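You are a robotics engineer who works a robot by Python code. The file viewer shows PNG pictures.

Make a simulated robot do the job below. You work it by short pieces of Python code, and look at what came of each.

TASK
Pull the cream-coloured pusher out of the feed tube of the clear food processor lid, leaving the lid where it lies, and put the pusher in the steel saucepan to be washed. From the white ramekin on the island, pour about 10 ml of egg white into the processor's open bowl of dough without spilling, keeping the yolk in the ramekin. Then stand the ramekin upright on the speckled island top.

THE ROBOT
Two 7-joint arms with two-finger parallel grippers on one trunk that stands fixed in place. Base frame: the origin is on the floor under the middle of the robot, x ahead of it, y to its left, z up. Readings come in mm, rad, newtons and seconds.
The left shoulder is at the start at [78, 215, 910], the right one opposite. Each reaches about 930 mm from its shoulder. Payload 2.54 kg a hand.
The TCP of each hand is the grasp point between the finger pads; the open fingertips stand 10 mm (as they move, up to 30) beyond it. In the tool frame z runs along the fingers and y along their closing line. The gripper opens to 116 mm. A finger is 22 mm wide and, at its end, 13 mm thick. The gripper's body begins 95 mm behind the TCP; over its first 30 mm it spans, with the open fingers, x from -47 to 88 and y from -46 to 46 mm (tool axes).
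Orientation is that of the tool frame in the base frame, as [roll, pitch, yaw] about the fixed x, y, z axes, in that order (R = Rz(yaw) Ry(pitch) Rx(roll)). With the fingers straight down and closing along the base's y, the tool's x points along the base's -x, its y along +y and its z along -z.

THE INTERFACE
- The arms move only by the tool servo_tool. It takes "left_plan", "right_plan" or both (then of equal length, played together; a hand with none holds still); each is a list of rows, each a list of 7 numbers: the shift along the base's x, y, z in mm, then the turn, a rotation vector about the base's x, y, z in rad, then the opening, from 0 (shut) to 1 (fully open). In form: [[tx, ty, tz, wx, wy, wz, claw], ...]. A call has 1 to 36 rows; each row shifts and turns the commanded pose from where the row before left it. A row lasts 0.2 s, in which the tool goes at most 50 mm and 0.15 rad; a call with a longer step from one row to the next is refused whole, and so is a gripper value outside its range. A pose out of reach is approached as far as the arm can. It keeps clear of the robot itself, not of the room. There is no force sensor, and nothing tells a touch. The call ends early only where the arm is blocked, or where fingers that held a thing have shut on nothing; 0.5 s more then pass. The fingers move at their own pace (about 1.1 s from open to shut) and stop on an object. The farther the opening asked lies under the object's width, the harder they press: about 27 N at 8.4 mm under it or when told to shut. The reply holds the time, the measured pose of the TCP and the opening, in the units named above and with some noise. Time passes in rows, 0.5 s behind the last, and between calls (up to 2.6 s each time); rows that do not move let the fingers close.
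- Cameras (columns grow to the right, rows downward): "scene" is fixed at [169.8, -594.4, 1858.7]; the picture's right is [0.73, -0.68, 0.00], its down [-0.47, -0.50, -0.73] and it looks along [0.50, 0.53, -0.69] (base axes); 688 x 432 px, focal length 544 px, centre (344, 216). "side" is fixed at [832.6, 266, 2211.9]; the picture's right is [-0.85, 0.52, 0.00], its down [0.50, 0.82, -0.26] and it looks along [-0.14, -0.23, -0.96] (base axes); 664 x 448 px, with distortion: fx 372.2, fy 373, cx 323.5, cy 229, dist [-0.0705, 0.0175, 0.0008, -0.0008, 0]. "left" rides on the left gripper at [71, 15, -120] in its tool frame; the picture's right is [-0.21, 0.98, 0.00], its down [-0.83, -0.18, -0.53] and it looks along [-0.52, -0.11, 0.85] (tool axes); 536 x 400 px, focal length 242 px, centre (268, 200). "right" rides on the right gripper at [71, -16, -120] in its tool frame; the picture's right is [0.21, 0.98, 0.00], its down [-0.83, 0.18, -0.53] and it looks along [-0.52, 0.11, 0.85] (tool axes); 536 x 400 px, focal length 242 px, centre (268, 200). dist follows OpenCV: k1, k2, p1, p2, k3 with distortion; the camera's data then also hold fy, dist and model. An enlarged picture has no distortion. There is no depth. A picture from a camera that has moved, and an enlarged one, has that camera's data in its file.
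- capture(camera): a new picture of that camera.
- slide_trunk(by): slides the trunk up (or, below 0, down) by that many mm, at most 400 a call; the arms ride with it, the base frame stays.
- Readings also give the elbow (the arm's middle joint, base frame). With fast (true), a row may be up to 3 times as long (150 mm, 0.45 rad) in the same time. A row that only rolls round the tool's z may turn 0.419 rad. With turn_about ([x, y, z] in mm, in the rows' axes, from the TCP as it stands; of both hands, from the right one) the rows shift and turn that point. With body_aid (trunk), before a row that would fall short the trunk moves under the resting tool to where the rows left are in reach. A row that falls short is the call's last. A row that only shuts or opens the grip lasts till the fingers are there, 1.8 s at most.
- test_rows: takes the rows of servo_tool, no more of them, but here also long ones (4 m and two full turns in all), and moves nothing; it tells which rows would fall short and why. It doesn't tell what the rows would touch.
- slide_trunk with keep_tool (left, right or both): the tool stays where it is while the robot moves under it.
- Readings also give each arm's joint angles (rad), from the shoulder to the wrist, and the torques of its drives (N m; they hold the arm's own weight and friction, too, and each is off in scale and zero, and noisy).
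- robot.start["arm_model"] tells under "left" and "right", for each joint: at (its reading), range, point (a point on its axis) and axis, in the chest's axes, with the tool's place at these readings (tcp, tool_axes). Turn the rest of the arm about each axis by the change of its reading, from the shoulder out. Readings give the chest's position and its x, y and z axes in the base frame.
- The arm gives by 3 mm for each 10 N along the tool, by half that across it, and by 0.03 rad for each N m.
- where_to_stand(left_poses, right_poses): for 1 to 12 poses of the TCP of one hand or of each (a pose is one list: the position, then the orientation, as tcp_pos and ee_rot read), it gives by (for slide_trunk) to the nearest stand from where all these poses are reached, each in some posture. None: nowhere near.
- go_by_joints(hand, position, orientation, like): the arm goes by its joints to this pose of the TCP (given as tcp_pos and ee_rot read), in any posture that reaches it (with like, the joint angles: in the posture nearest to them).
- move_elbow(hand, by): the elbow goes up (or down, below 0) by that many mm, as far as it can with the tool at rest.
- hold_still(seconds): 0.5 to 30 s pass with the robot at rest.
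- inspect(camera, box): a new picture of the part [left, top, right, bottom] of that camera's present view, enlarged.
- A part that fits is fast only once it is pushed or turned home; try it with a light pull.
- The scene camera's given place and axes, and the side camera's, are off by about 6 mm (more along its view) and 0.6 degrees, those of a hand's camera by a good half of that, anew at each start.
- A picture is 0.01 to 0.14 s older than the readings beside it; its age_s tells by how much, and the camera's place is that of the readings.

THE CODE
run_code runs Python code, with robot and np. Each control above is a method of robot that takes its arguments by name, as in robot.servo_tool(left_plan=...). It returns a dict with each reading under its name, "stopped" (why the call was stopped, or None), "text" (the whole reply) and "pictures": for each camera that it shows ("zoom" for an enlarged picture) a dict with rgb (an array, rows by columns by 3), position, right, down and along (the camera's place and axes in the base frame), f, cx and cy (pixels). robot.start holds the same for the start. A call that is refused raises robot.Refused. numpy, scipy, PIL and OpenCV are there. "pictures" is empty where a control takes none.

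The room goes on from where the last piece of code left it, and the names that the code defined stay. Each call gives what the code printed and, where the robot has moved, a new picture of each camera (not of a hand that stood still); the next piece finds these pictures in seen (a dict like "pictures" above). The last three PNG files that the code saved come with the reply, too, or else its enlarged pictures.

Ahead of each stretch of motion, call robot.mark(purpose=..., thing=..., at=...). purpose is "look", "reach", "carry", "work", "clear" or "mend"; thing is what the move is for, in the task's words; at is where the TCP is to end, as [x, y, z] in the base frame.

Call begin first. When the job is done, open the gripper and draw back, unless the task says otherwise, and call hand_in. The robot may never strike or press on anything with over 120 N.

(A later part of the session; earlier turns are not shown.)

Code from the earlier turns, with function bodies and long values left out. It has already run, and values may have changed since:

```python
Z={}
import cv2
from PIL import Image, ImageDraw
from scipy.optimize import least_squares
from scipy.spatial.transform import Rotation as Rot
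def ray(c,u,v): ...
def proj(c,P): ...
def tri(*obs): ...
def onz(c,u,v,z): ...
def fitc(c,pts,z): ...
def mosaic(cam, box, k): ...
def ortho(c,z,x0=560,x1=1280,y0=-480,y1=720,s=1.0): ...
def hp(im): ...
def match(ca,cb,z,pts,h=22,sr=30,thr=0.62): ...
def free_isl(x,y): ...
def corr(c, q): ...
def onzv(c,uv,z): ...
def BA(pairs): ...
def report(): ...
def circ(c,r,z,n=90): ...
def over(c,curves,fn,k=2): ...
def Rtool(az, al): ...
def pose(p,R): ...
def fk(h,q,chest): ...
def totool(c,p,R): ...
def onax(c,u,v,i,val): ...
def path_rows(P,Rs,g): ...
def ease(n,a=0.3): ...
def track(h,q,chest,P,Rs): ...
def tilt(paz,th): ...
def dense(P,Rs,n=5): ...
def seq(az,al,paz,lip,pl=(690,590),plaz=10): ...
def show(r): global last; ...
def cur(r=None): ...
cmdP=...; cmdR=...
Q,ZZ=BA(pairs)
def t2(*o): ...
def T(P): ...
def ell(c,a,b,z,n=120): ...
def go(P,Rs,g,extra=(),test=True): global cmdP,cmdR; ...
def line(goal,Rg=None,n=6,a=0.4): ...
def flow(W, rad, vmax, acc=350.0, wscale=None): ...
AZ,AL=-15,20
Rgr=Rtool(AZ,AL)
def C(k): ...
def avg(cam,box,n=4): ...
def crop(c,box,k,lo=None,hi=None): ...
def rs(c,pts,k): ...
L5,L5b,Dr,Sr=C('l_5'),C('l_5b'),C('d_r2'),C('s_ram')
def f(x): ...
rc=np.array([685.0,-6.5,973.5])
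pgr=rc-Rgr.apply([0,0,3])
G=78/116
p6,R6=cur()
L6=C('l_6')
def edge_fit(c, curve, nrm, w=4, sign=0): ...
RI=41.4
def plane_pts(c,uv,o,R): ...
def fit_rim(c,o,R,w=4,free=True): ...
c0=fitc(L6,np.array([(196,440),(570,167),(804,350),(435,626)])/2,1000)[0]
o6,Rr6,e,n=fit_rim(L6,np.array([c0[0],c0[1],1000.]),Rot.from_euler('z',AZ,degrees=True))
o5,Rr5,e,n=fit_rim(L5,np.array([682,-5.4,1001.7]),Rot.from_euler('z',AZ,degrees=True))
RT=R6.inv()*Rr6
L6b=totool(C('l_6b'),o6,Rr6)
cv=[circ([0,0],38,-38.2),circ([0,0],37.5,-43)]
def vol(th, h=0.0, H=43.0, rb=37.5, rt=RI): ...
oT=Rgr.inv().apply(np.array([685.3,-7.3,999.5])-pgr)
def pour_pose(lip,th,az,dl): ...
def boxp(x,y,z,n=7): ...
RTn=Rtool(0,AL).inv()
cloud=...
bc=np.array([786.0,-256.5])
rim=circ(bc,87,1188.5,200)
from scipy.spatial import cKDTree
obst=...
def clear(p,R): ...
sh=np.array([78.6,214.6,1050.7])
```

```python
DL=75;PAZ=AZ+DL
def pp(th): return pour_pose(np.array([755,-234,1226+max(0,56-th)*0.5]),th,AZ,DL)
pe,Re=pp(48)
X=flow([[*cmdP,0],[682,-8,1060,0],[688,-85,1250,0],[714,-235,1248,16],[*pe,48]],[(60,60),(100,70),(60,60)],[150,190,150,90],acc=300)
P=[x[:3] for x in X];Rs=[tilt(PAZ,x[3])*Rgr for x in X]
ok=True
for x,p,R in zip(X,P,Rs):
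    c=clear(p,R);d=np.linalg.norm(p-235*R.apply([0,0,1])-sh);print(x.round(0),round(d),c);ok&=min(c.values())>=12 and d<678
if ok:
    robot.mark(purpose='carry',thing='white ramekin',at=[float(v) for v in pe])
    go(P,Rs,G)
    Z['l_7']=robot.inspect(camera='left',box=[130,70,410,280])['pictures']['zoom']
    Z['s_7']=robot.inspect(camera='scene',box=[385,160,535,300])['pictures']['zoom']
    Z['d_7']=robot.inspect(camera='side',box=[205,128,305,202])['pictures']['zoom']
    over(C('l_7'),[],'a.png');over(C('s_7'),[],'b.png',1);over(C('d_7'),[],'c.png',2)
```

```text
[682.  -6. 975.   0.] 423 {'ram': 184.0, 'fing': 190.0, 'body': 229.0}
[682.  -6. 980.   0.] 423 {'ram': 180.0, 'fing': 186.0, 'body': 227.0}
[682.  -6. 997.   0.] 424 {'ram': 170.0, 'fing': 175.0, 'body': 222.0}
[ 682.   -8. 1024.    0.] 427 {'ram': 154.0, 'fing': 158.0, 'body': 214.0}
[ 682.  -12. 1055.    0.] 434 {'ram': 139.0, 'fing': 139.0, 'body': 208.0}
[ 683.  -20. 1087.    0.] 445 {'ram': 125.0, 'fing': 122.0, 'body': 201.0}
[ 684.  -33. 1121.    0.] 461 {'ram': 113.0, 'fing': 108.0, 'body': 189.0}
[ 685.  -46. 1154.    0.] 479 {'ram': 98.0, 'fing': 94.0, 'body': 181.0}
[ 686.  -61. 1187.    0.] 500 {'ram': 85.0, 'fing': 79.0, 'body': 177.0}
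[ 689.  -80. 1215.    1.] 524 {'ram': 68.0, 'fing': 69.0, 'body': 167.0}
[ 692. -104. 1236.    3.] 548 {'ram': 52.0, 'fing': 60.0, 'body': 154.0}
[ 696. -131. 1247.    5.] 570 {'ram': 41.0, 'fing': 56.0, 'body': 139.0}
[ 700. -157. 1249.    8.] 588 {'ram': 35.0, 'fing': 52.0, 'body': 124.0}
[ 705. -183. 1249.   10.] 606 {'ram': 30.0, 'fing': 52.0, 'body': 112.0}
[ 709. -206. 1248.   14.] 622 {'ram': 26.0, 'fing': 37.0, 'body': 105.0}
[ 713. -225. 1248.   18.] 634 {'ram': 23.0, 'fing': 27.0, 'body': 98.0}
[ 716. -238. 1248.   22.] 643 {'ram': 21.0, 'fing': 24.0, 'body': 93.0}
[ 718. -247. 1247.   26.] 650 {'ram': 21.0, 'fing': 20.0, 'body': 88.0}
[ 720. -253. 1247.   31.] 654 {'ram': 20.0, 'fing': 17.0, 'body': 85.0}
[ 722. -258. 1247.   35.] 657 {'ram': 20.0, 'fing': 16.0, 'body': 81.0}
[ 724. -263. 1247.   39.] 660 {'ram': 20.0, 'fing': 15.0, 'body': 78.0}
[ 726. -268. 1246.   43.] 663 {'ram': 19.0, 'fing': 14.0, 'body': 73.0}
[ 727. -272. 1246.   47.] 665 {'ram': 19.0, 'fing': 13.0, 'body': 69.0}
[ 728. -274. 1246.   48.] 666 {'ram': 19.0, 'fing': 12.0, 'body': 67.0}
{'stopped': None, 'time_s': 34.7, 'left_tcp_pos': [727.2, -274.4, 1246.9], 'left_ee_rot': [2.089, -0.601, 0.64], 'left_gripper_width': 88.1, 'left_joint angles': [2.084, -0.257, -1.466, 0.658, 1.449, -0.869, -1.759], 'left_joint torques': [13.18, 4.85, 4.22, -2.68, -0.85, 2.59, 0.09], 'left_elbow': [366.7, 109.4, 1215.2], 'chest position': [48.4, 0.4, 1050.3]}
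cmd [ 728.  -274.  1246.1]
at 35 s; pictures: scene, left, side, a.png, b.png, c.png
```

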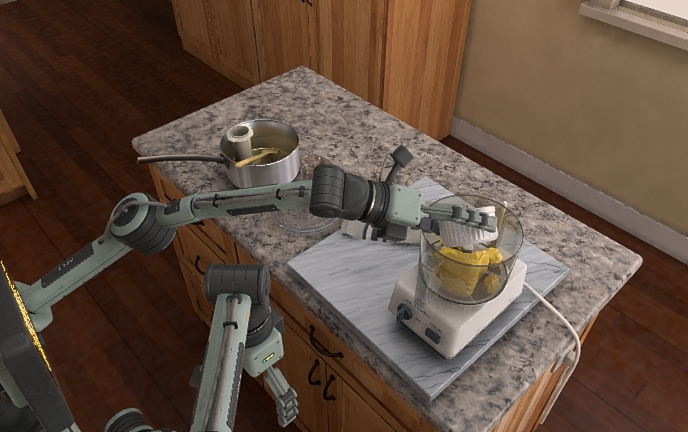

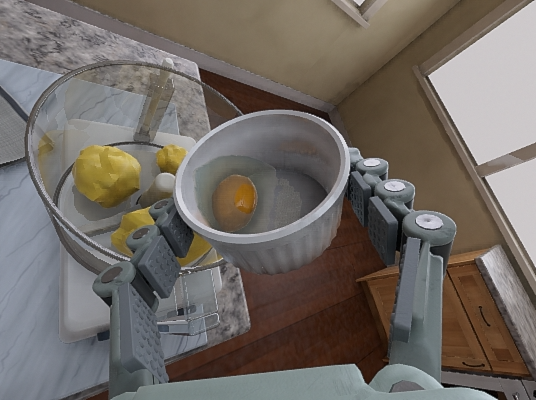

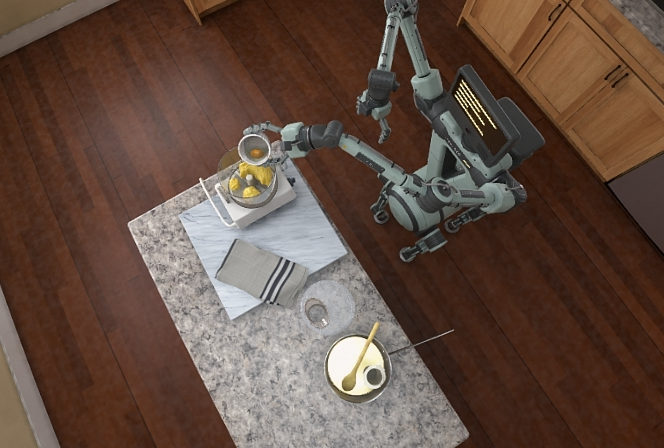

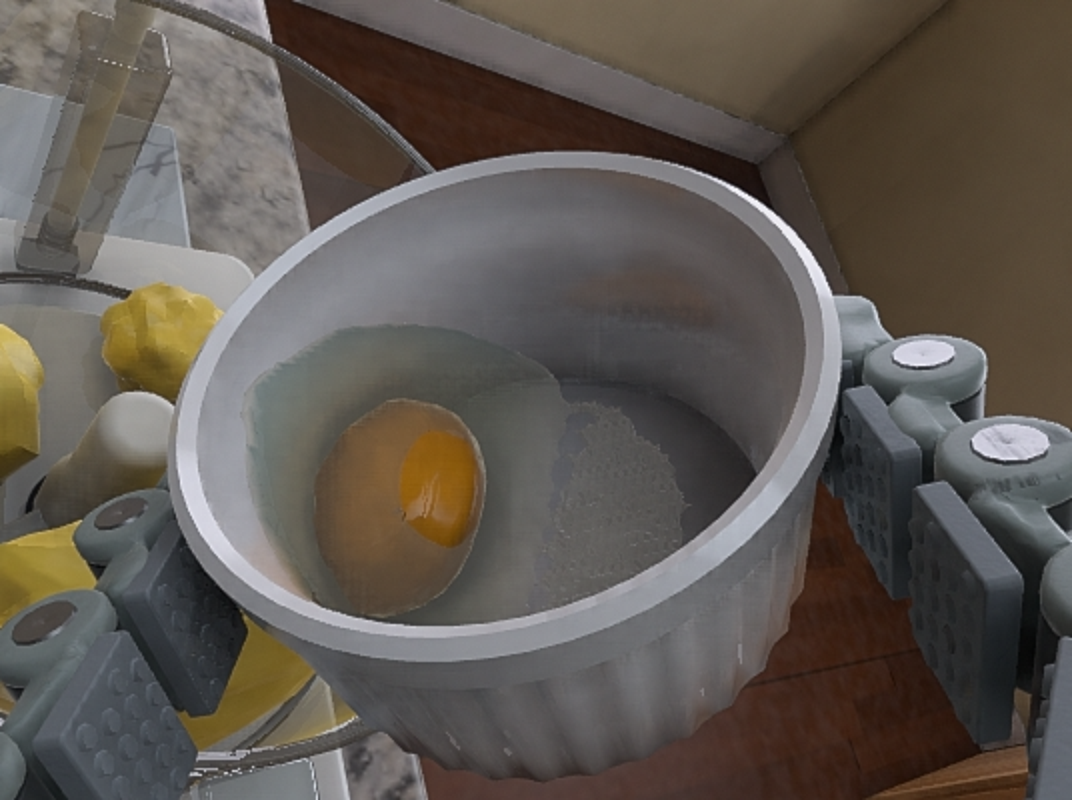

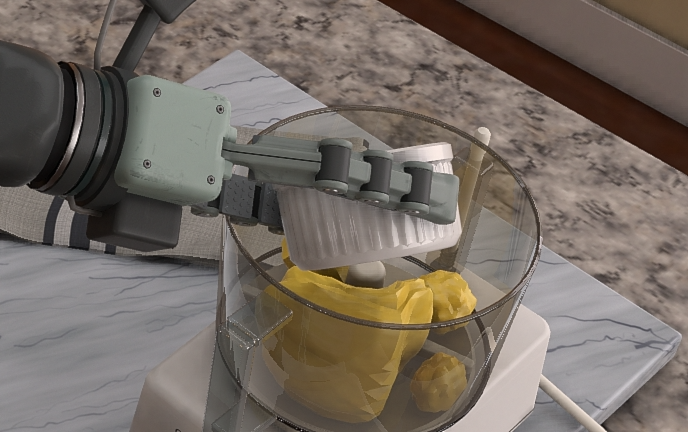

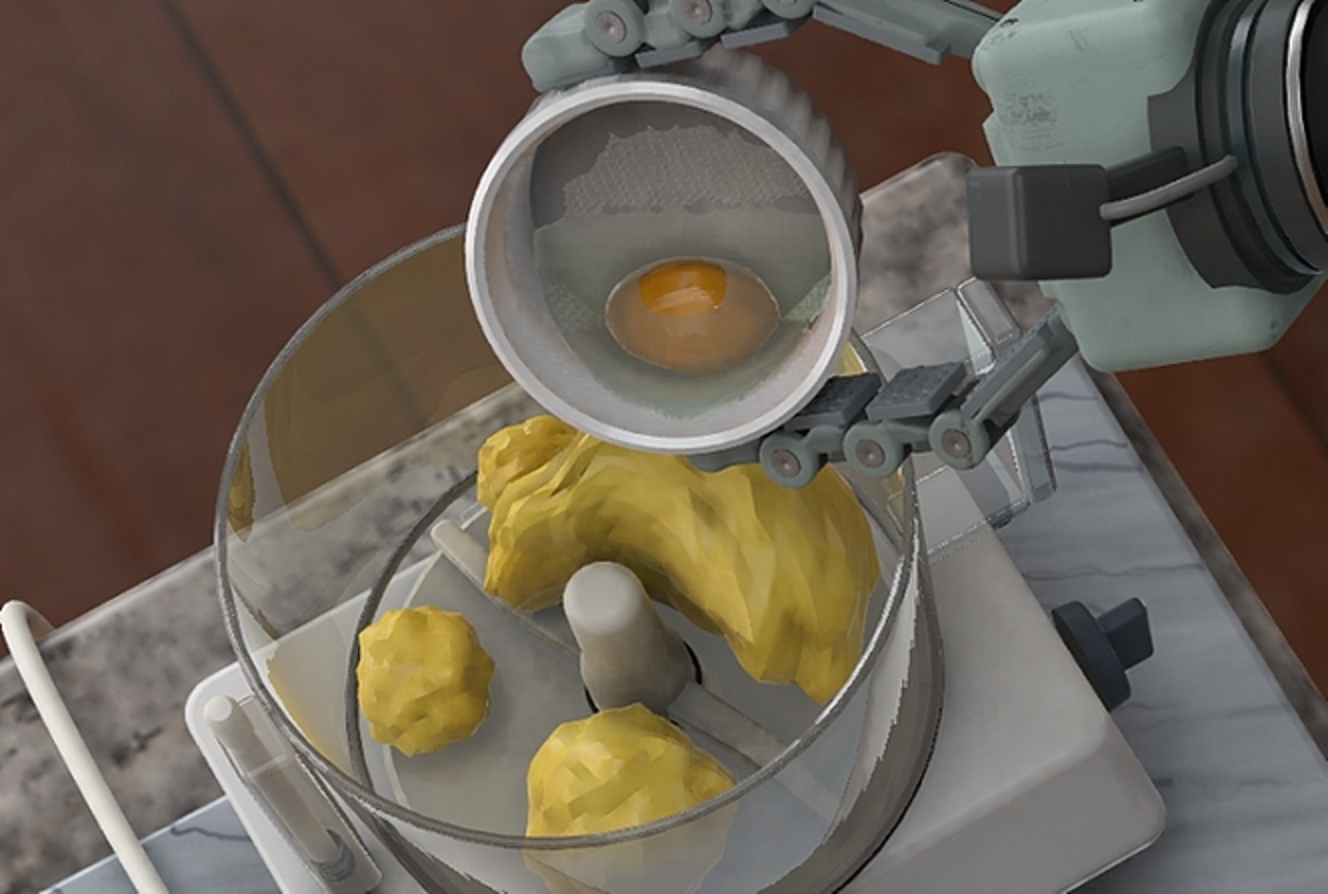

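```python
oC=R6.inv().apply(o6-p6)
def ram_frame(c):
    p,R=cur()
    o,Rr,e,n=fit_rim(c,p+R.apply(oC),R*RT,w=3)
    z=Rr.apply([0,0,1]);th=np.degrees(np.arccos(z[2]))
    x=np.array([0,0,-1.])+z*z[2];x/=np.linalg.norm(x)
    return o,Rot.from_matrix(np.c_[x,np.cross(z,x),z]),th,e
def surf(th,h,H=43.5,rb=37.5):
    t=np.radians(th);z=np.linspace(0,-H,70);r=RI+(RI-rb)*z/H;x0=RI+(z*np.cos(t)-h)/np.sin(t);m=np.abs(x0)<r
    y=np.sqrt(r[m]**2-x0[m]**2)
    return np.vstack([np.c_[x0[m],y,z[m]],np.c_[x0[m],-y,z[m]],np.c_[np.full(40,x0[-1]),np.linspace(-y[-1],y[-1],40),np.full(40,-H)]])
def look(tag,hs=(),H=43.5):
    Z['l_'+tag]=robot.inspect(camera='left',box=[150,95,370,259])['pictures']['zoom']
    Z['d_'+tag]=robot.inspect(camera='side',box=[205,128,305,202])['pictures']['zoom']
    c=C('l_'+tag);o,Rr,th,e=ram_frame(c);print('rim centre',o.round(1),'tilt',round(th,2),'lip',(o+Rr.apply([44,0,0])).round(1),e)
    cl=totool(c,o,Rr)
    d=C('d_'+tag);od,Rd,e,n=fit_rim(d,o,Rr,w=5,free=False);cd=totool(d,od,Rd);print((od-o).round(1),e)
    u,v=proj(d,od)[0].astype(int);cd=crop(cd,[u-115,max(0,v-110),u+115,max(0,v-110)+240],4,40,190)
    FR[tag]=(cl,cd,th,o,Rr)
    draw(tag,hs,H)
def draw(tag,hs=(),H=43.5):
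    cl,cd,th,o,Rr=FR[tag]
    cv=[surf(th,h,H) for h in hs]+([circ([0,0],37.5,-H,60)] if len(hs) else [])
    over(crop(cl,[0,0,536,400],2,30,170),cv,'a.png',1);over(cd,cv,'b.png',1)
    print([(h,round(vol(th,h,H),1)) for h in hs])
FR={}
look('8',hs=(-4,-6))
```

```text
rim centre [ 739.7 -258.5 1264. ] tilt 47.53 lip [ 754.4 -232.6 1231.6] 0.01957954880768753
[-0.1 -1.7  6.2] 0.059142606436761724
[(-4, 26.4), (-6, 21.1)]
at 38 s; pictures: a.png, b.png
```

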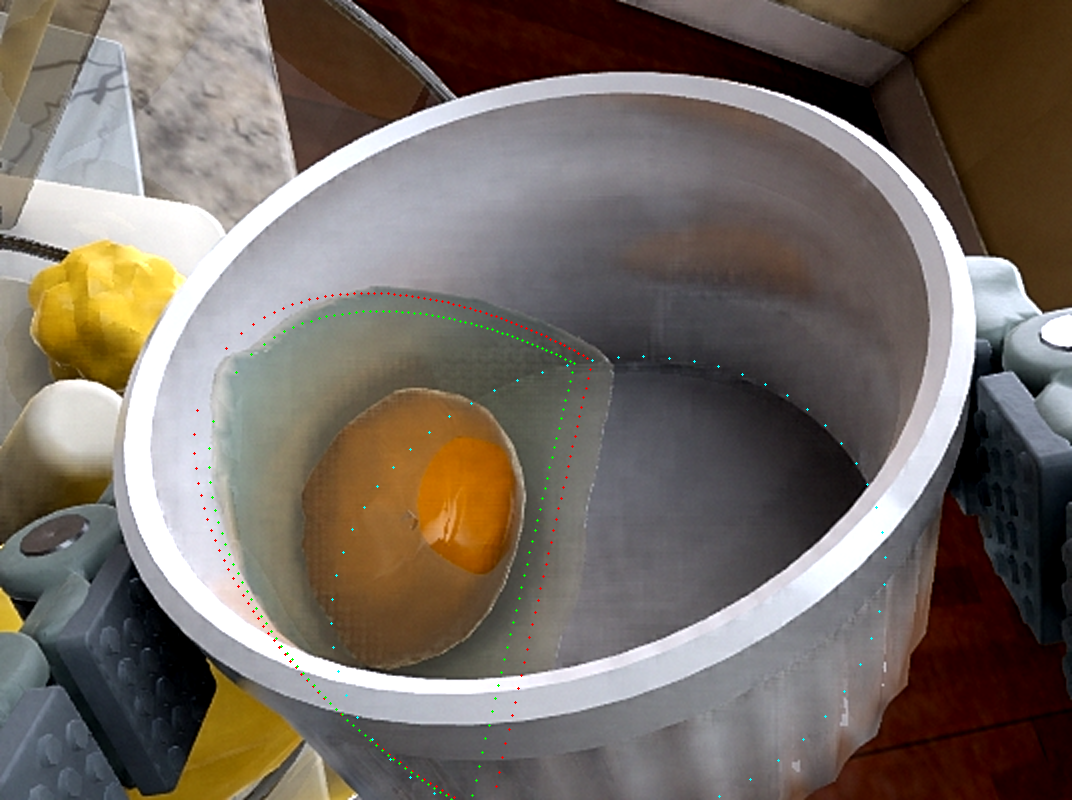

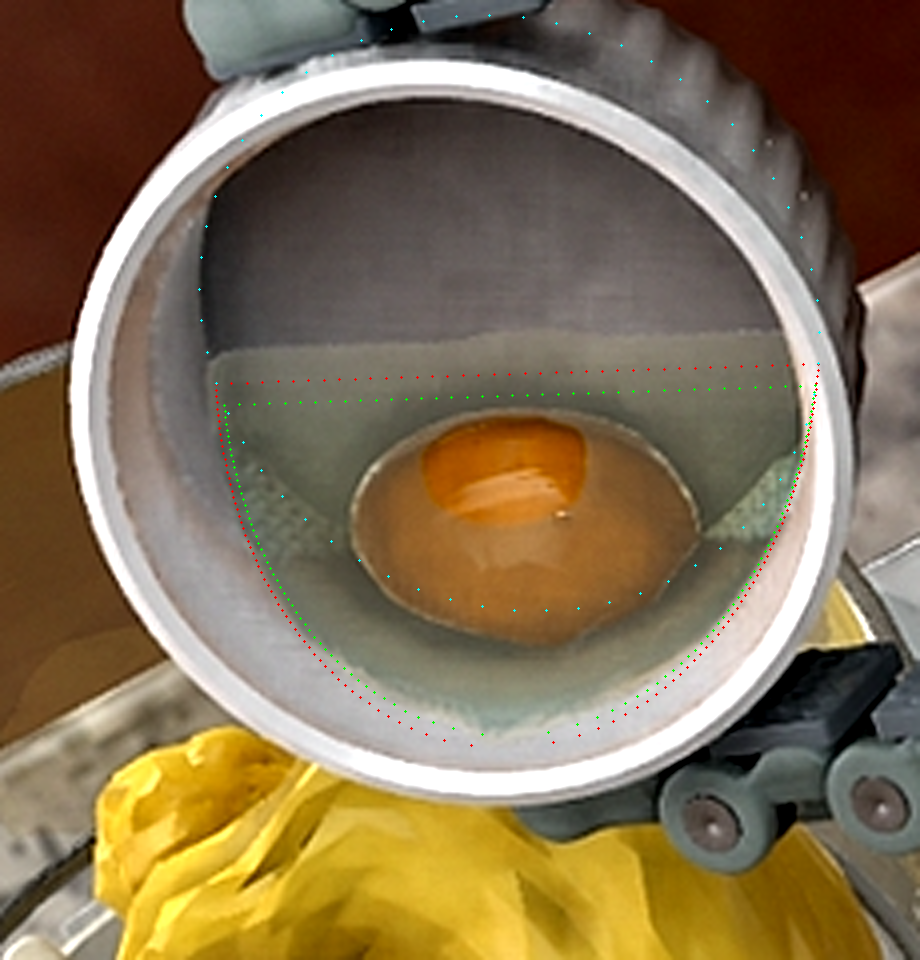

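```python
cl,cd,th,o,Rr=FR['8']
def hgt(P,th): t=np.radians(th);P=np.atleast_2d(P);return (-(P[:,0]-RI)*np.sin(t)+P[:,2]*np.cos(t)).round(1)
for a,b in [((413,518),(562,515)),((470,436),(422,465)),((480,574),(587,460)),((415,388),(351,525)),((385,667),(700,530))]:
    P,e=tri((cl,a[0]/2,a[1]/2),(cd,*b));print(P,e,hgt(P,th))
fl=[(cl,np.array([(640,365),(700,369),(760,388),(820,430),(860,478)])/2),(cd,np.array([(202,280),(207,210),(206,340)],float))]
s=least_squares(lambda x:np.concatenate([np.linalg.norm(onzv(c,uv,x[1])[:,:2],axis=1)-x[0] for c,uv in fl]),[37.5,-44]);print('floor',s.x,s.fun.round(2))
look('9')
a=FR['8'][0]['rgb'].astype(float);b=FR['9'][0]['rgb'].astype(float)
Image.fromarray(np.clip(128+4*(b*a.mean()/b.mean()-a),0,255).astype(np.uint8)).resize((1072,800)).save('c.png')
```

```text
[ 18.9   6.3 -25.7] [0.2, 0.2] [-0.8]
[ 15.1 -10.4 -30.1] [1.7, 1.7] [-0.9]
[ 13.6   8.6 -34.3] [1.3, 1.3] [-2.7]
[ 24.  -19.6 -30.4] [3.2, 3.2] [-7.7]
[ 24.9  20.4 -39.1] [1.2, 1.2] [-14.2]
floor [ 37.71925888 -45.48141144] [-0.05  0.2   0.12 -0.33 -0.19 -0.16  0.35  0.06]
rim centre [ 739.7 -258.5 1264. ] tilt 47.54 lip [ 754.4 -232.6 1231.6] 0.025091334288884326
[-0.1 -2.1  5.4] 0.06599397834413523
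[]
at 41 s; pictures: a.png, b.png, c.png
```

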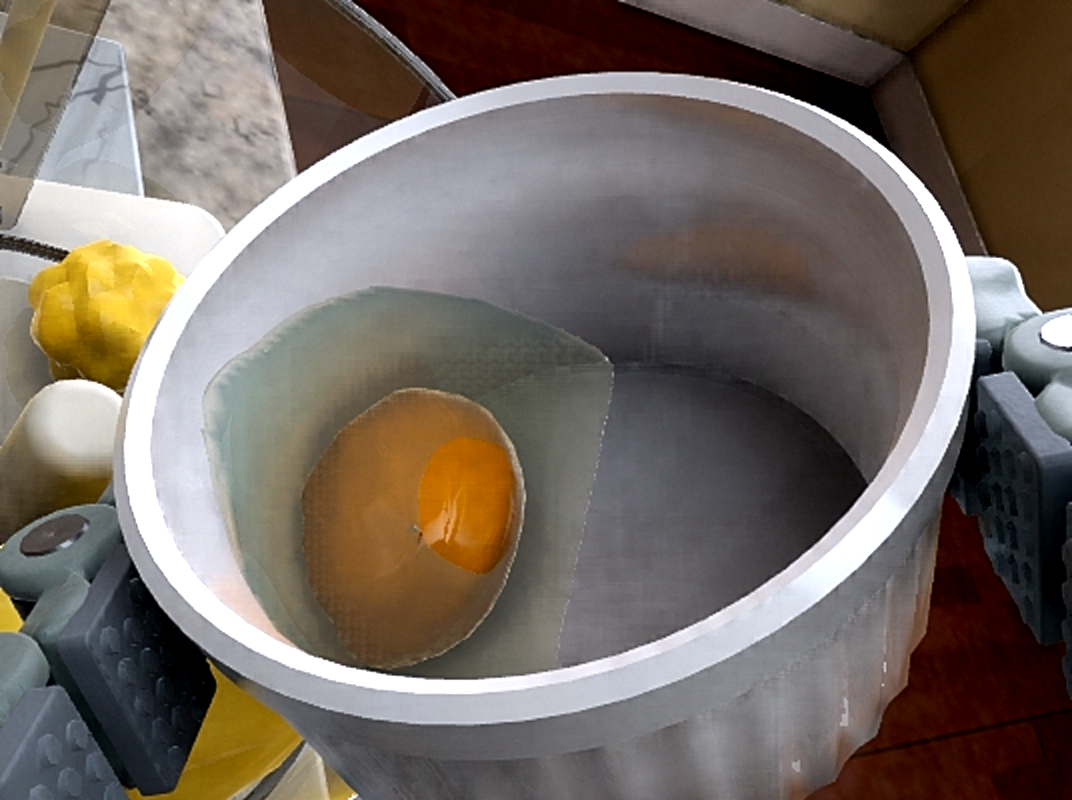

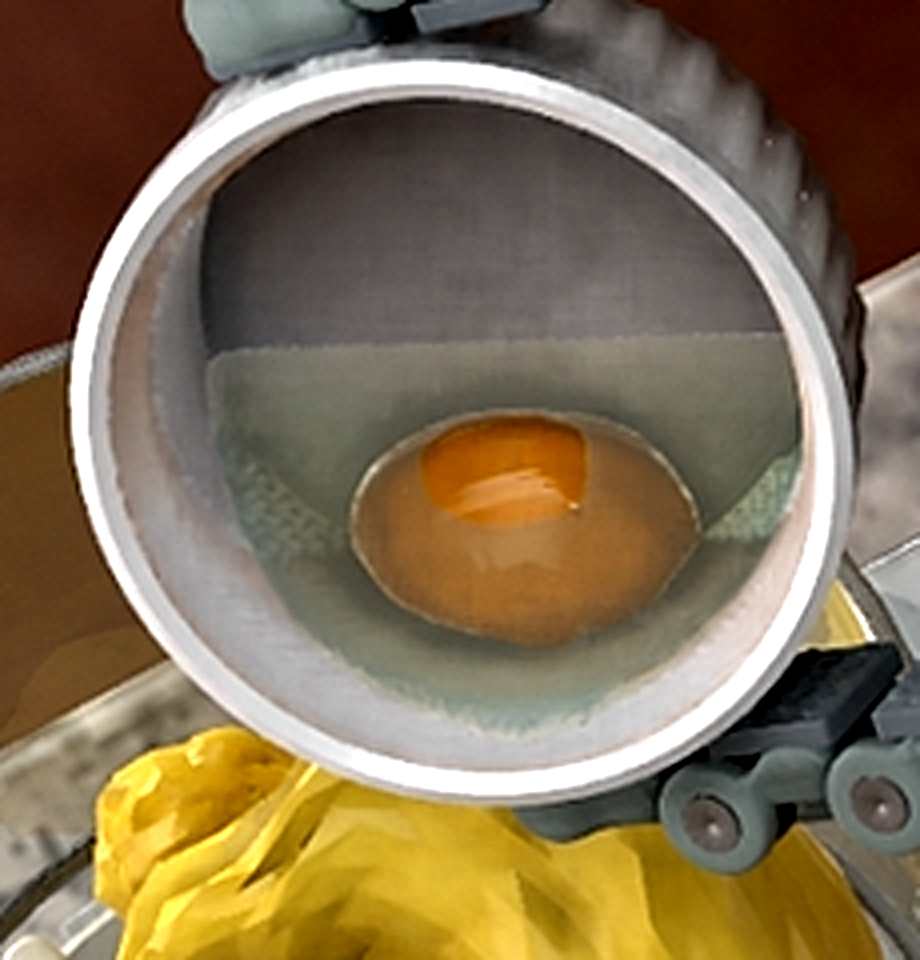

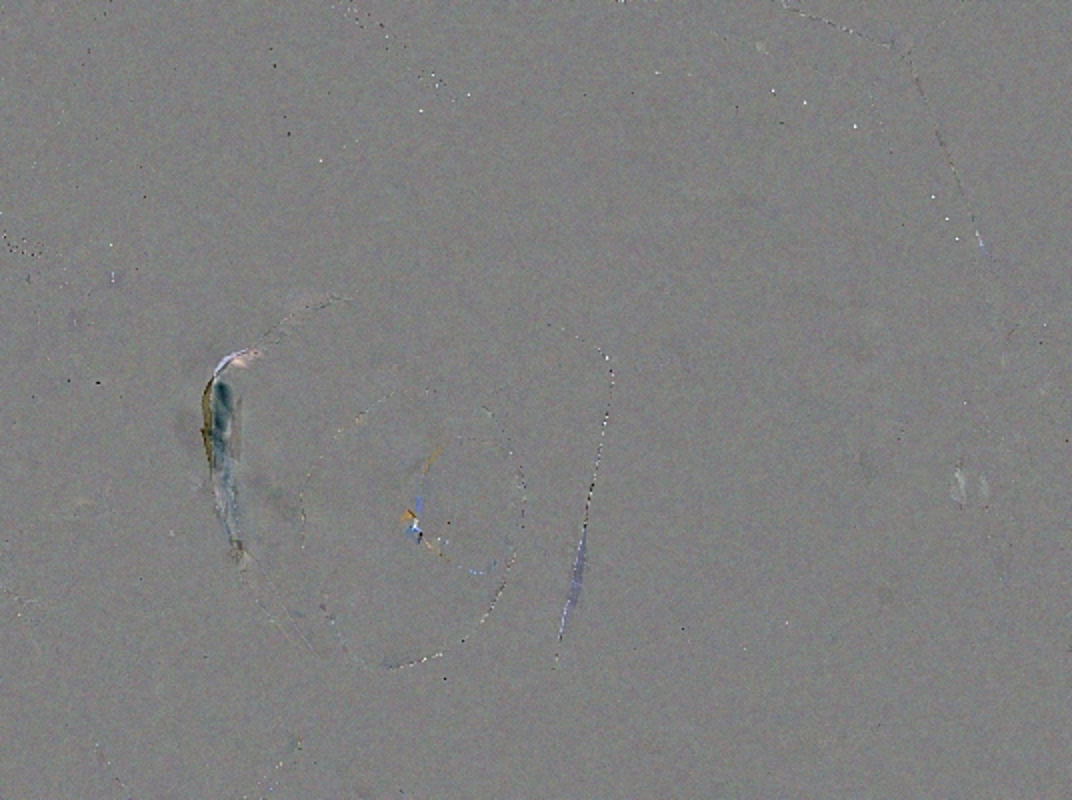

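```python
HH,RB=45.5,37.7
cl,cd,th,o,Rr=FR['9']
sil=[(cl,np.array([(415,388),(470,402),(510,440),(525,500),(515,570),(480,628),(430,660),(385,667),(345,648),(318,603),(304,550),(305,485),(335,432),(375,402)])/2),
     (cd,np.array([(351,525),(368,472),(420,428),(515,408),(620,428),(680,475),(700,530),(675,585),(620,620),(545,644),(460,628),(385,590)],float))]
def ye(x): return x[:3],Rot.from_rotvec([x[6],x[7],0]).as_matrix()*x[3:6]
def f(x):
    c0,A=ye(x);Ai=np.linalg.inv(A);r=[]
    for c,uv in sil:
        for u,v in uv:
            o_,d=ray(c,u,v);a=Ai@(o_-c0);b=Ai@d;b/=np.linalg.norm(b);r.append((np.linalg.norm(a-b*(a@b))-1)*15)
    return np.r_[r,(x[5]-8)*0.2,x[6]*2]
s=least_squares(f,[25,0,-35,17,20,8,0,-0.3]);YK=s.x;print(YK.round(2),np.abs(s.fun).max(),'vol',4/3*np.pi*YK[3:6].prod()/1000)
g=np.mgrid[-1:1:40j,-1:1:40j,-1:1:40j].reshape(3,-1).T;g=g[(g**2).sum(1)<1]
def ysub(th,h,Y=None):
    Y=YK if Y is None else Y;c0,A=ye(Y);P=g@A.T+c0;t=np.radians(th)
    return float(((-(P[:,0]-RI)*np.sin(t)+P[:,2]*np.cos(t))<h).mean()*4/3*np.pi*Y[3:6].prod()/1000)
print('yolk top',hgt(g@ye(YK)[1].T+YK[:3],th).max())
xs=np.arange(-15,28,0.1);ys=np.arange(-36,36,0.1)
def floor_img(c):
    Xg,Yg=np.meshgrid(xs,ys);uv=(proj(c,np.c_[Xg.ravel(),Yg.ravel(),np.full(Xg.size,-HH)])-0.5).reshape(*Xg.shape,2).astype(np.float32)
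    return cv2.remap(c['rgb'],uv[...,0],uv[...,1],cv2.INTER_LINEAR)
def chord(c,y0=-31,y1=-25,x0=-4,x1=19):
    xx=np.arange(x0,x1,0.1);Xg,Yg=np.meshgrid(xx,np.arange(y0,y1,0.3))
    uv=(proj(c,np.c_[Xg.ravel(),Yg.ravel(),np.full(Xg.size,-HH)])-0.5).reshape(*Xg.shape,2).astype(np.float32)
    I=cv2.remap(c['rgb'],uv[...,0],uv[...,1],cv2.INTER_LINEAR).astype(float).mean(0)
    k=(I[:,1]-I[:,2])/I.mean(1);d=np.convolve(k,np.r_[np.ones(10),-np.ones(10)]/10,'valid');j=d.argmax()
    return round(xx[j]+0.95,2),round(d[j],3)
def level(th,x): t=np.radians(th);return -(x-RI)*np.sin(t)-HH*np.cos(t)
def white(th,h): return vol(th,h,HH,RB)-ysub(th,h)
for tag in '89':
    cl,cd,th,o,Rr=FR[tag];x,_=chord(cl);print(tag,chord(cl),chord(cl,-15,-5,-4,7),chord(cd),chord(cd,-5,5,-4,7),chord(cd,22,30),level(th,x),white(th,level(th,x)))
W0=white(th,level(th,x))
for t in (50,52,54,55,56,57,58,59,60,61,62,64): print(t,[round(W0-white(t,h),1) for h in(0,0.5,1,2,3)])
Image.fromarray(np.hstack([np.clip((floor_img(cl).astype(float)-30)*1.8,0,255).astype(np.uint8),floor_img(cd)])).save('a.png')
```

```text
[ 22.85   0.3  -34.37  14.79  20.87   7.49  -0.07  -0.67] 0.8096677437163213 vol 9.6849492312032
yolk top -1.7
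8 (np.float64(3.55), np.float64(0.049)) (np.float64(3.45), np.float64(0.048)) (np.float64(3.65), np.float64(0.055)) (np.float64(2.25), np.float64(0.044)) (np.float64(3.65), np.float64(0.053)) -2.798060332186129 24.865744604187395
9 (np.float64(3.55), np.float64(0.053)) (np.float64(3.45), np.float64(0.048)) (np.float64(3.35), np.float64(0.052)) (np.float64(3.55), np.float64(0.046)) (np.float64(4.05), np.float64(0.045)) -2.790455394508811 24.87470912587977
50 [-4.3, -6.0, -7.8, -11.6, -15.4]
52 [-0.5, -2.0, -3.7, -7.2, -10.8]
54 [2.6, 1.3, -0.1, -3.2, -6.6]
55 [4.0, 2.7, 1.4, -1.5, -4.7]
56 [5.2, 4.0, 2.8, 0.1, -2.9]
57 [6.3, 5.2, 4.0, 1.5, -1.3]
58 [7.4, 6.3, 5.2, 2.8, 0.2]
59 [8.3, 7.3, 6.3, 4.0, 1.5]
60 [9.2, 8.3, 7.3, 5.1, 2.8]
61 [10.1, 9.2, 8.2, 6.1, 3.9]
62 [10.9, 10.0, 9.1, 7.1, 5.0]
64 [12.4, 11.6, 10.7, 8.9, 6.9]
at 41 s; pictures: a.png
```

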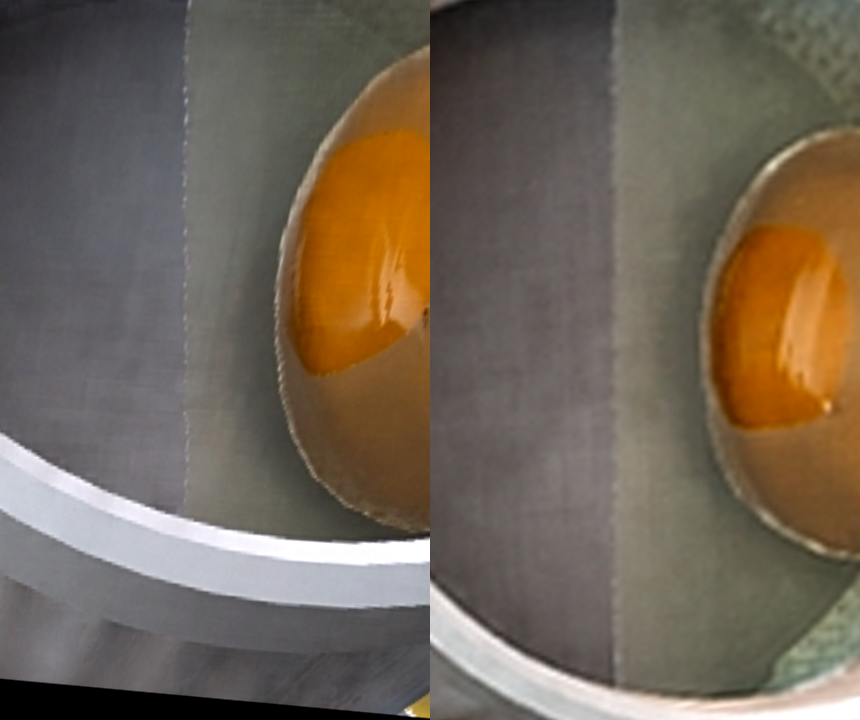

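```python
import time
TH=48.0;LOG=[]
def tilt_to(t1,n):
    global TH
    ts=TH+(t1-TH)*(ease(n,0.3) if n>1 else np.array([0,1.]));q=[pp(t) for t in ts]
    r=go([cmdP]+[a[0] for a in q[1:]],[cmdR]+[a[1] for a in q[1:]],G,test=False);TH=t1;return r
def gauge():
    z=robot.inspect(camera='left',box=[110,95,370,289])['pictures']['zoom'];c=corr(z,Q['left'])
    o,Rr,th,e=ram_frame(c);cl=totool(c,o,Rr);x,sg=chord(cl);h=level(th,x);out=W0-white(th,h)
    LOG.append((cl,th,x,h,out));print('tilt %.2f chord %.2f (%.3f) level %.2f out %.1f'%(th,x,sg,h,out));return out
def sheet(items,fn):
    ims=[np.clip((i[0]['rgb'].astype(float)-20)*1.6,0,255).astype(np.uint8) for i in items]
    while len(ims)%2: ims.append(np.zeros_like(ims[0]))
    Image.fromarray(np.vstack([np.hstack(ims[i:i+2]) for i in range(0,len(ims),2)])).save(fn)
q=[pp(t) for t in (48,52,56,60,64,68,50,35)]
print(robot.test_rows(left_plan=path_rows([a[0] for a in q],[a[1] for a in q],G))['text'])
robot.mark(purpose='work',thing='egg white',at=[float(v) for v in pp(61)[0]])
tilt_to(55.5,6)
n0=len(LOG)
for i in range(4):
    if gauge()>8.5: tilt_to(45,2);break
sheet(LOG[n0:],'a.png')
Z['d_10']=robot.inspect(camera='side',box=[205,128,305,202])['pictures']['zoom'];over(C('d_10'),[],'b.png',2)
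Z['s_10']=robot.inspect(camera='scene',box=[385,160,535,300])['pictures']['zoom'];over(C('s_10'),[],'c.png',1)
```

```text
every row is in reach
{'stopped': None, 'time_s': 45.7, 'left_tcp_pos': [729.5, -272.6, 1247.7], 'left_ee_rot': [2.034, -0.474, 0.666], 'left_gripper_width': 88.1, 'left_joint angles': [2.07, -0.229, -1.456, 0.672, 1.506, -0.834, -1.7], 'left_joint torques': [12.98, 5.02, 4.67, -2.6, -0.6, 2.74, 0.09], 'left_elbow': [371.6, 118.1, 1213.1], 'chest position': [48.3, 0.4, 1050.5]}
cmd [ 729.3 -271.8 1248.5]
tilt 55.42 chord 7.75 (0.039) level 1.88 out -0.5
tilt 55.42 chord 8.35 (0.050) level 1.38 out 0.9
tilt 55.40 chord 8.25 (0.051) level 1.45 out 0.7
tilt 55.39 chord 7.35 (0.039) level 2.19 out -1.4
at 48 s; pictures: scene, left, side, a.png, b.png, c.png
```

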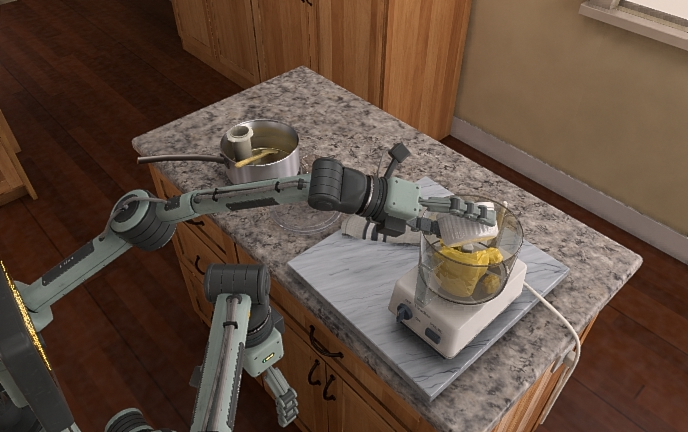

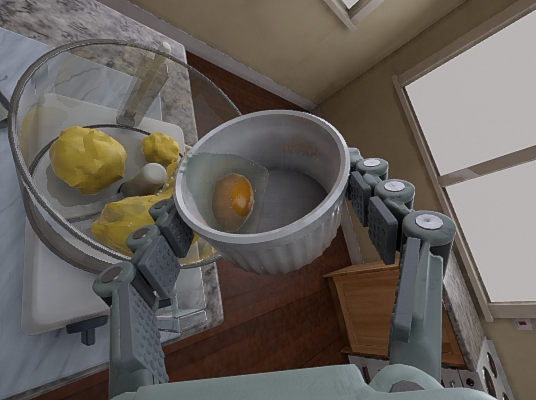

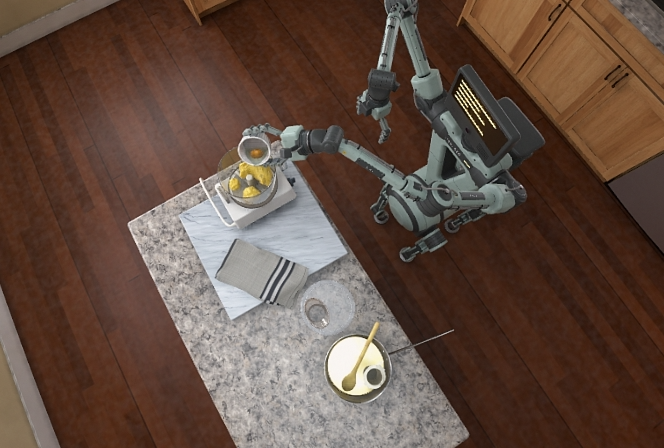

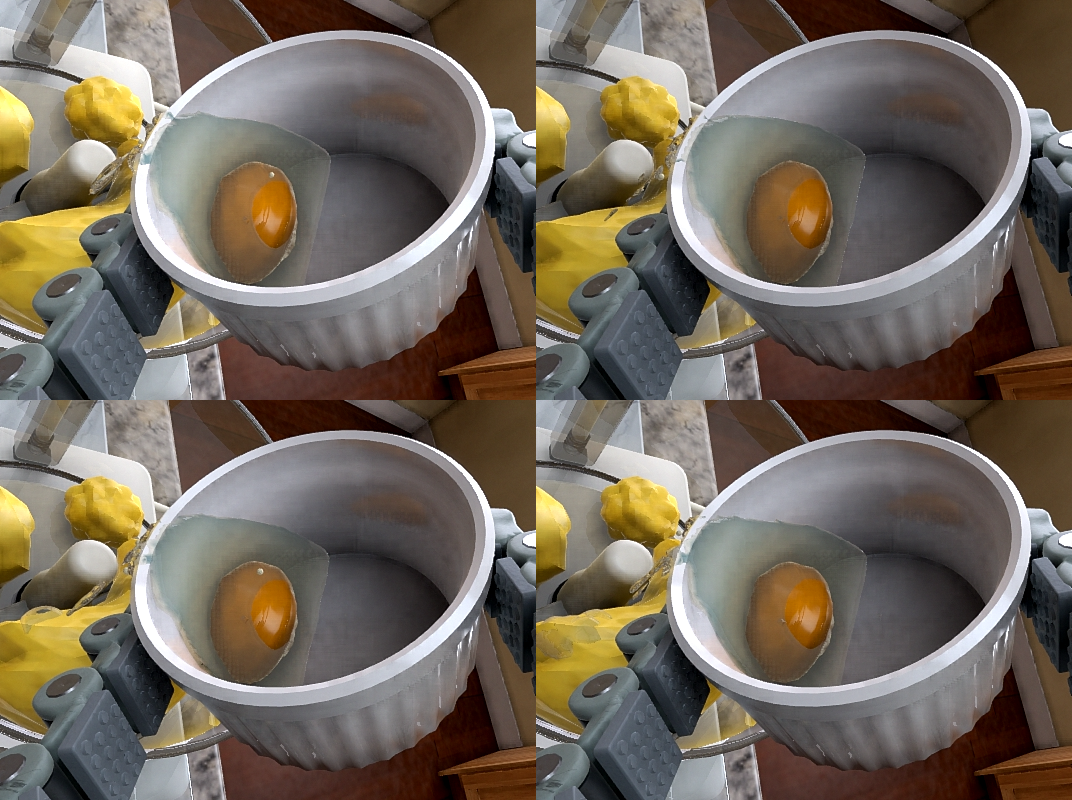

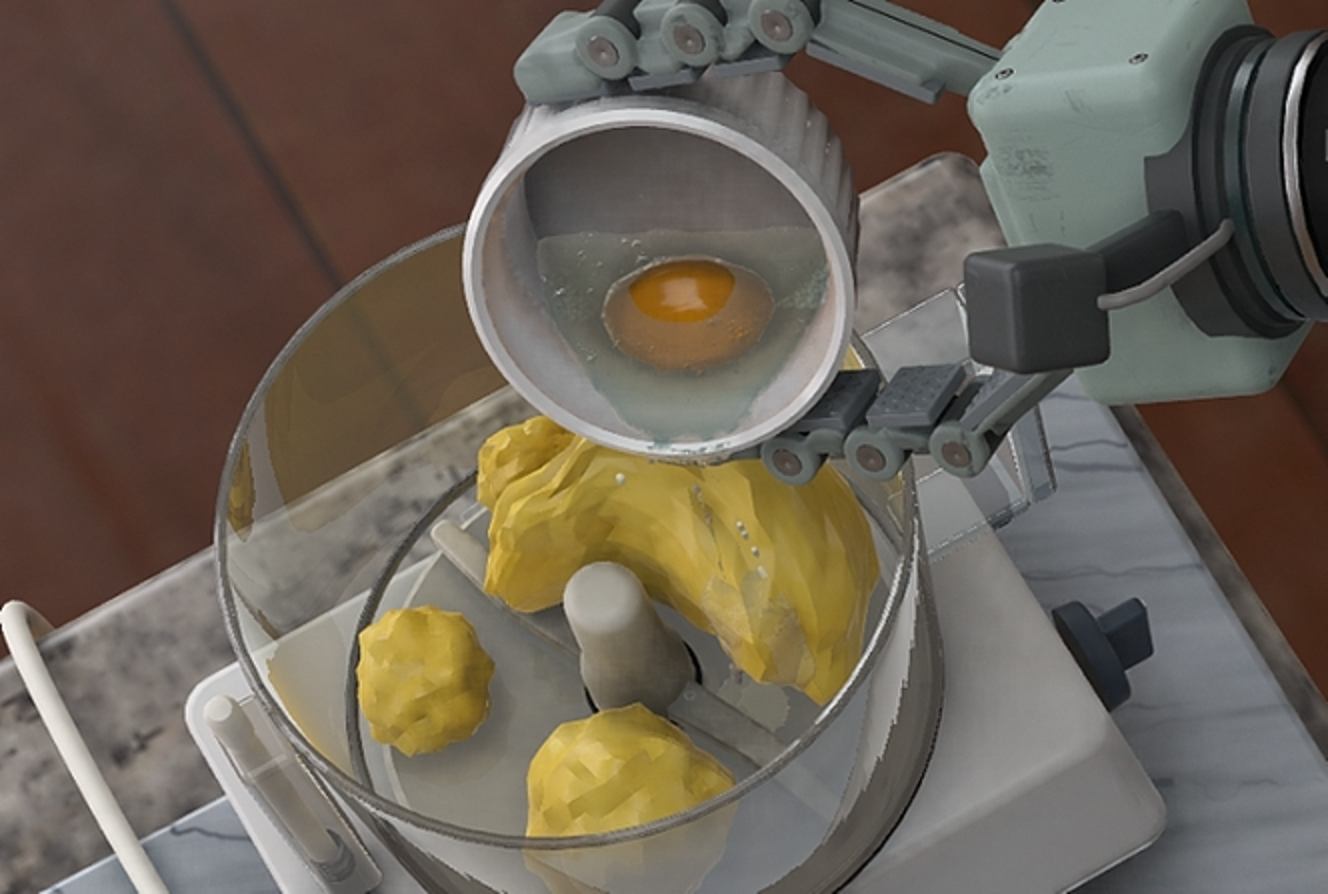

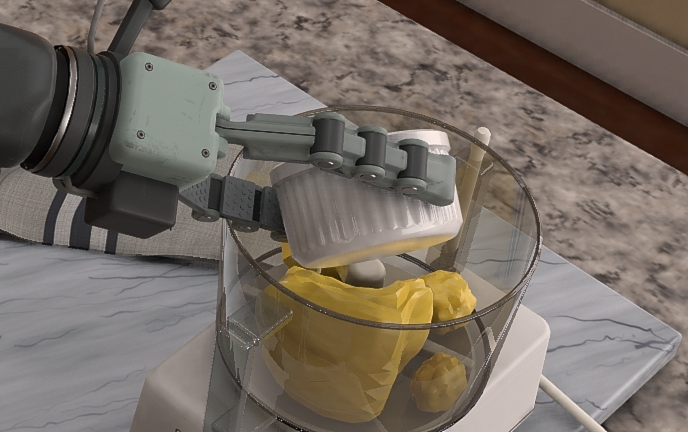

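```python
n0=len(LOG)
for i in range(2):
    if gauge()>9: tilt_to(45,2);break
sheet(LOG[n0:],'a.png')
Z['d_11']=robot.inspect(camera='side',box=[205,128,305,202])['pictures']['zoom'];over(C('d_11'),[],'b.png',2)
Z['l_11']=robot.inspect(camera='left',box=[80,120,280,270])['pictures']['zoom'];over(crop(C('l_11'),[0,0,536,400],2,20,180),[],'c.png',1)
```

```text
tilt 55.43 chord 10.45 (0.041) level -0.33 out 5.3
tilt 55.41 chord 10.35 (0.041) level -0.27 out 5.1
at 51 s; pictures: a.png, b.png, c.png
```

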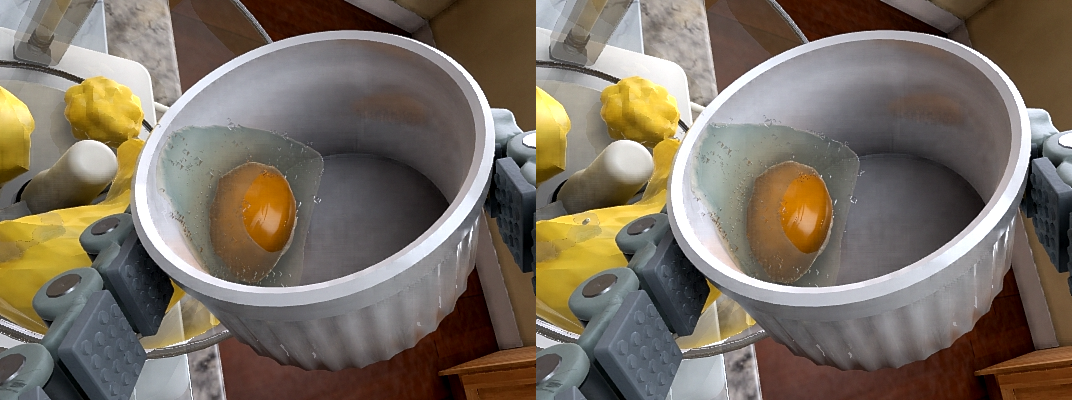

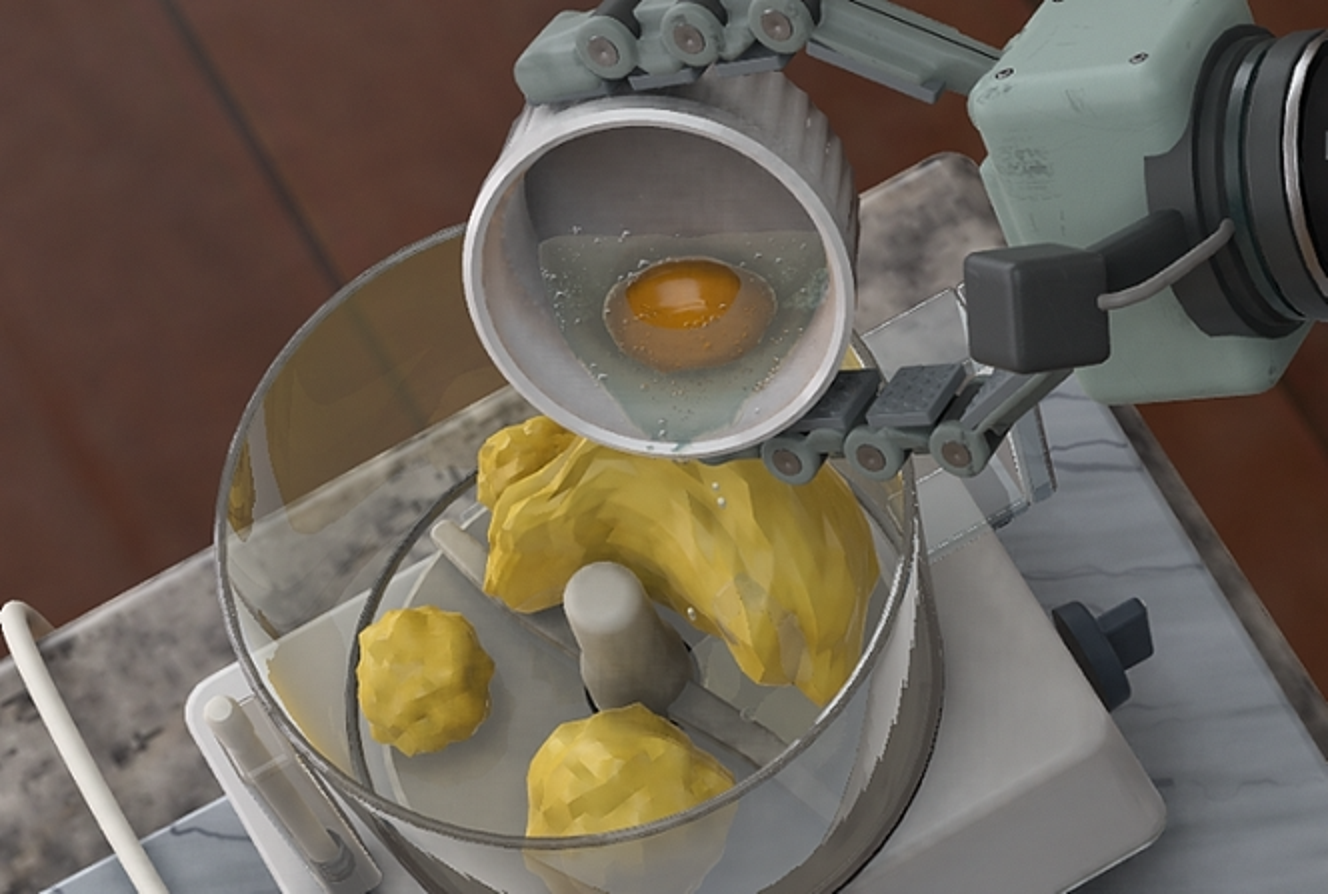

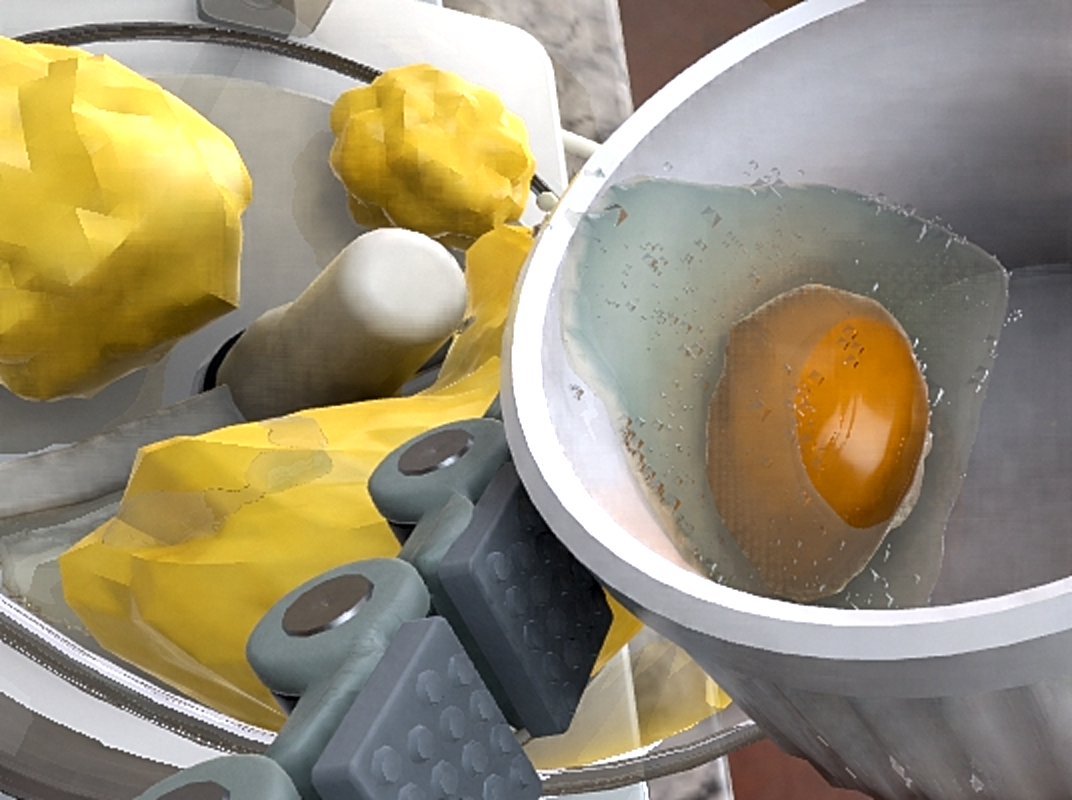

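```python
print('yolk out model',ysub(47.54,-2.8)-ysub(55.4,-0.3),ysub(47.54,-2.8)-ysub(60,-0.3))
n0=len(LOG)
o_=gauge();h_=min(LOG[-1][3],-0.3)
tt=np.arange(56,62,0.1);tgt=float(tt[np.argmin([abs(W0-white(t,h_)-10) for t in tt])]);tgt=float(np.clip(tgt,59.3,60.2));print('target',tgt)
tilt_to(tgt,5)
cnt=0
for i in range(12):
    v=gauge();cnt=cnt+1 if v>9.7 else 0
    if cnt>=2: break
Z['d_12']=robot.inspect(camera='side',box=[205,128,305,202])['pictures']['zoom']
tilt_to(48,4)
gauge()
L_=LOG[n0:];sheet([L_[1],L_[min(3,len(L_)-1)],L_[-2],L_[-1]],'a.png')
over(C('d_12'),[],'b.png',2)
```

```text
yolk out model 1.544226635230908 4.034249093821503
tilt 55.39 chord 9.15 (0.042) level 0.70 out 2.7
target 60.2
{'stopped': None, 'time_s': 55.7, 'left_tcp_pos': [729.6, -270.8, 1252.0], 'left_ee_rot': [1.992, -0.397, 0.683], 'left_gripper_width': 88.1, 'left_joint angles': [2.054, -0.206, -1.431, 0.691, 1.511, -0.81, -1.651], 'left_joint torques': [13.05, 4.88, 5.53, -2.23, -0.28, 2.73, 0.05], 'left_elbow': [378.7, 122.5, 1211.3], 'chest position': [48.4, 0.5, 1050.5]}
cmd [ 730.3 -270.1 1251.9]
tilt 60.26 chord 12.15 (0.038) level 2.83 out 3.5
tilt 60.24 chord 12.15 (0.036) level 2.81 out 3.5
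tilt 60.28 chord 12.95 (0.039) level 2.15 out 5.1
tilt 60.25 chord 13.55 (0.042) level 1.60 out 6.2
tilt 60.24 chord 13.35 (0.036) level 1.77 out 5.9
tilt 60.24 chord 12.95 (0.040) level 2.12 out 5.1
tilt 60.25 chord 14.15 (0.033) level 1.08 out 7.3
tilt 60.24 chord 14.55 (0.043) level 0.73 out 8.0
tilt 60.24 chord 14.55 (0.038) level 0.72 out 8.0
tilt 60.25 chord 13.75 (0.033) level 1.43 out 6.6
tilt 60.25 chord 14.55 (0.042) level 0.74 out 8.0
tilt 60.26 chord 15.05 (0.030) level 0.30 out 8.9
{'stopped': None, 'time_s': 59.2, 'left_tcp_pos': [727.6, -275.0, 1245.1], 'left_ee_rot': [2.088, -0.597, 0.634], 'left_gripper_width': 88.1, 'left_joint angles': [2.084, -0.257, -1.473, 0.656, 1.464, -0.862, -1.768], 'left_joint torques': [13.4, 4.85, 4.71, -3.33, -0.61, 2.38, 0.08], 'left_elbow': [368.6, 108.3, 1215.0], 'chest position': [48.4, 0.6, 1050.5]}
cmd [ 728.  -274.  1246.1]
tilt 47.60 chord 9.95 (0.047) level -7.46 out 10.6
at 59 s; pictures: scene, left, side, a.png, b.png
```

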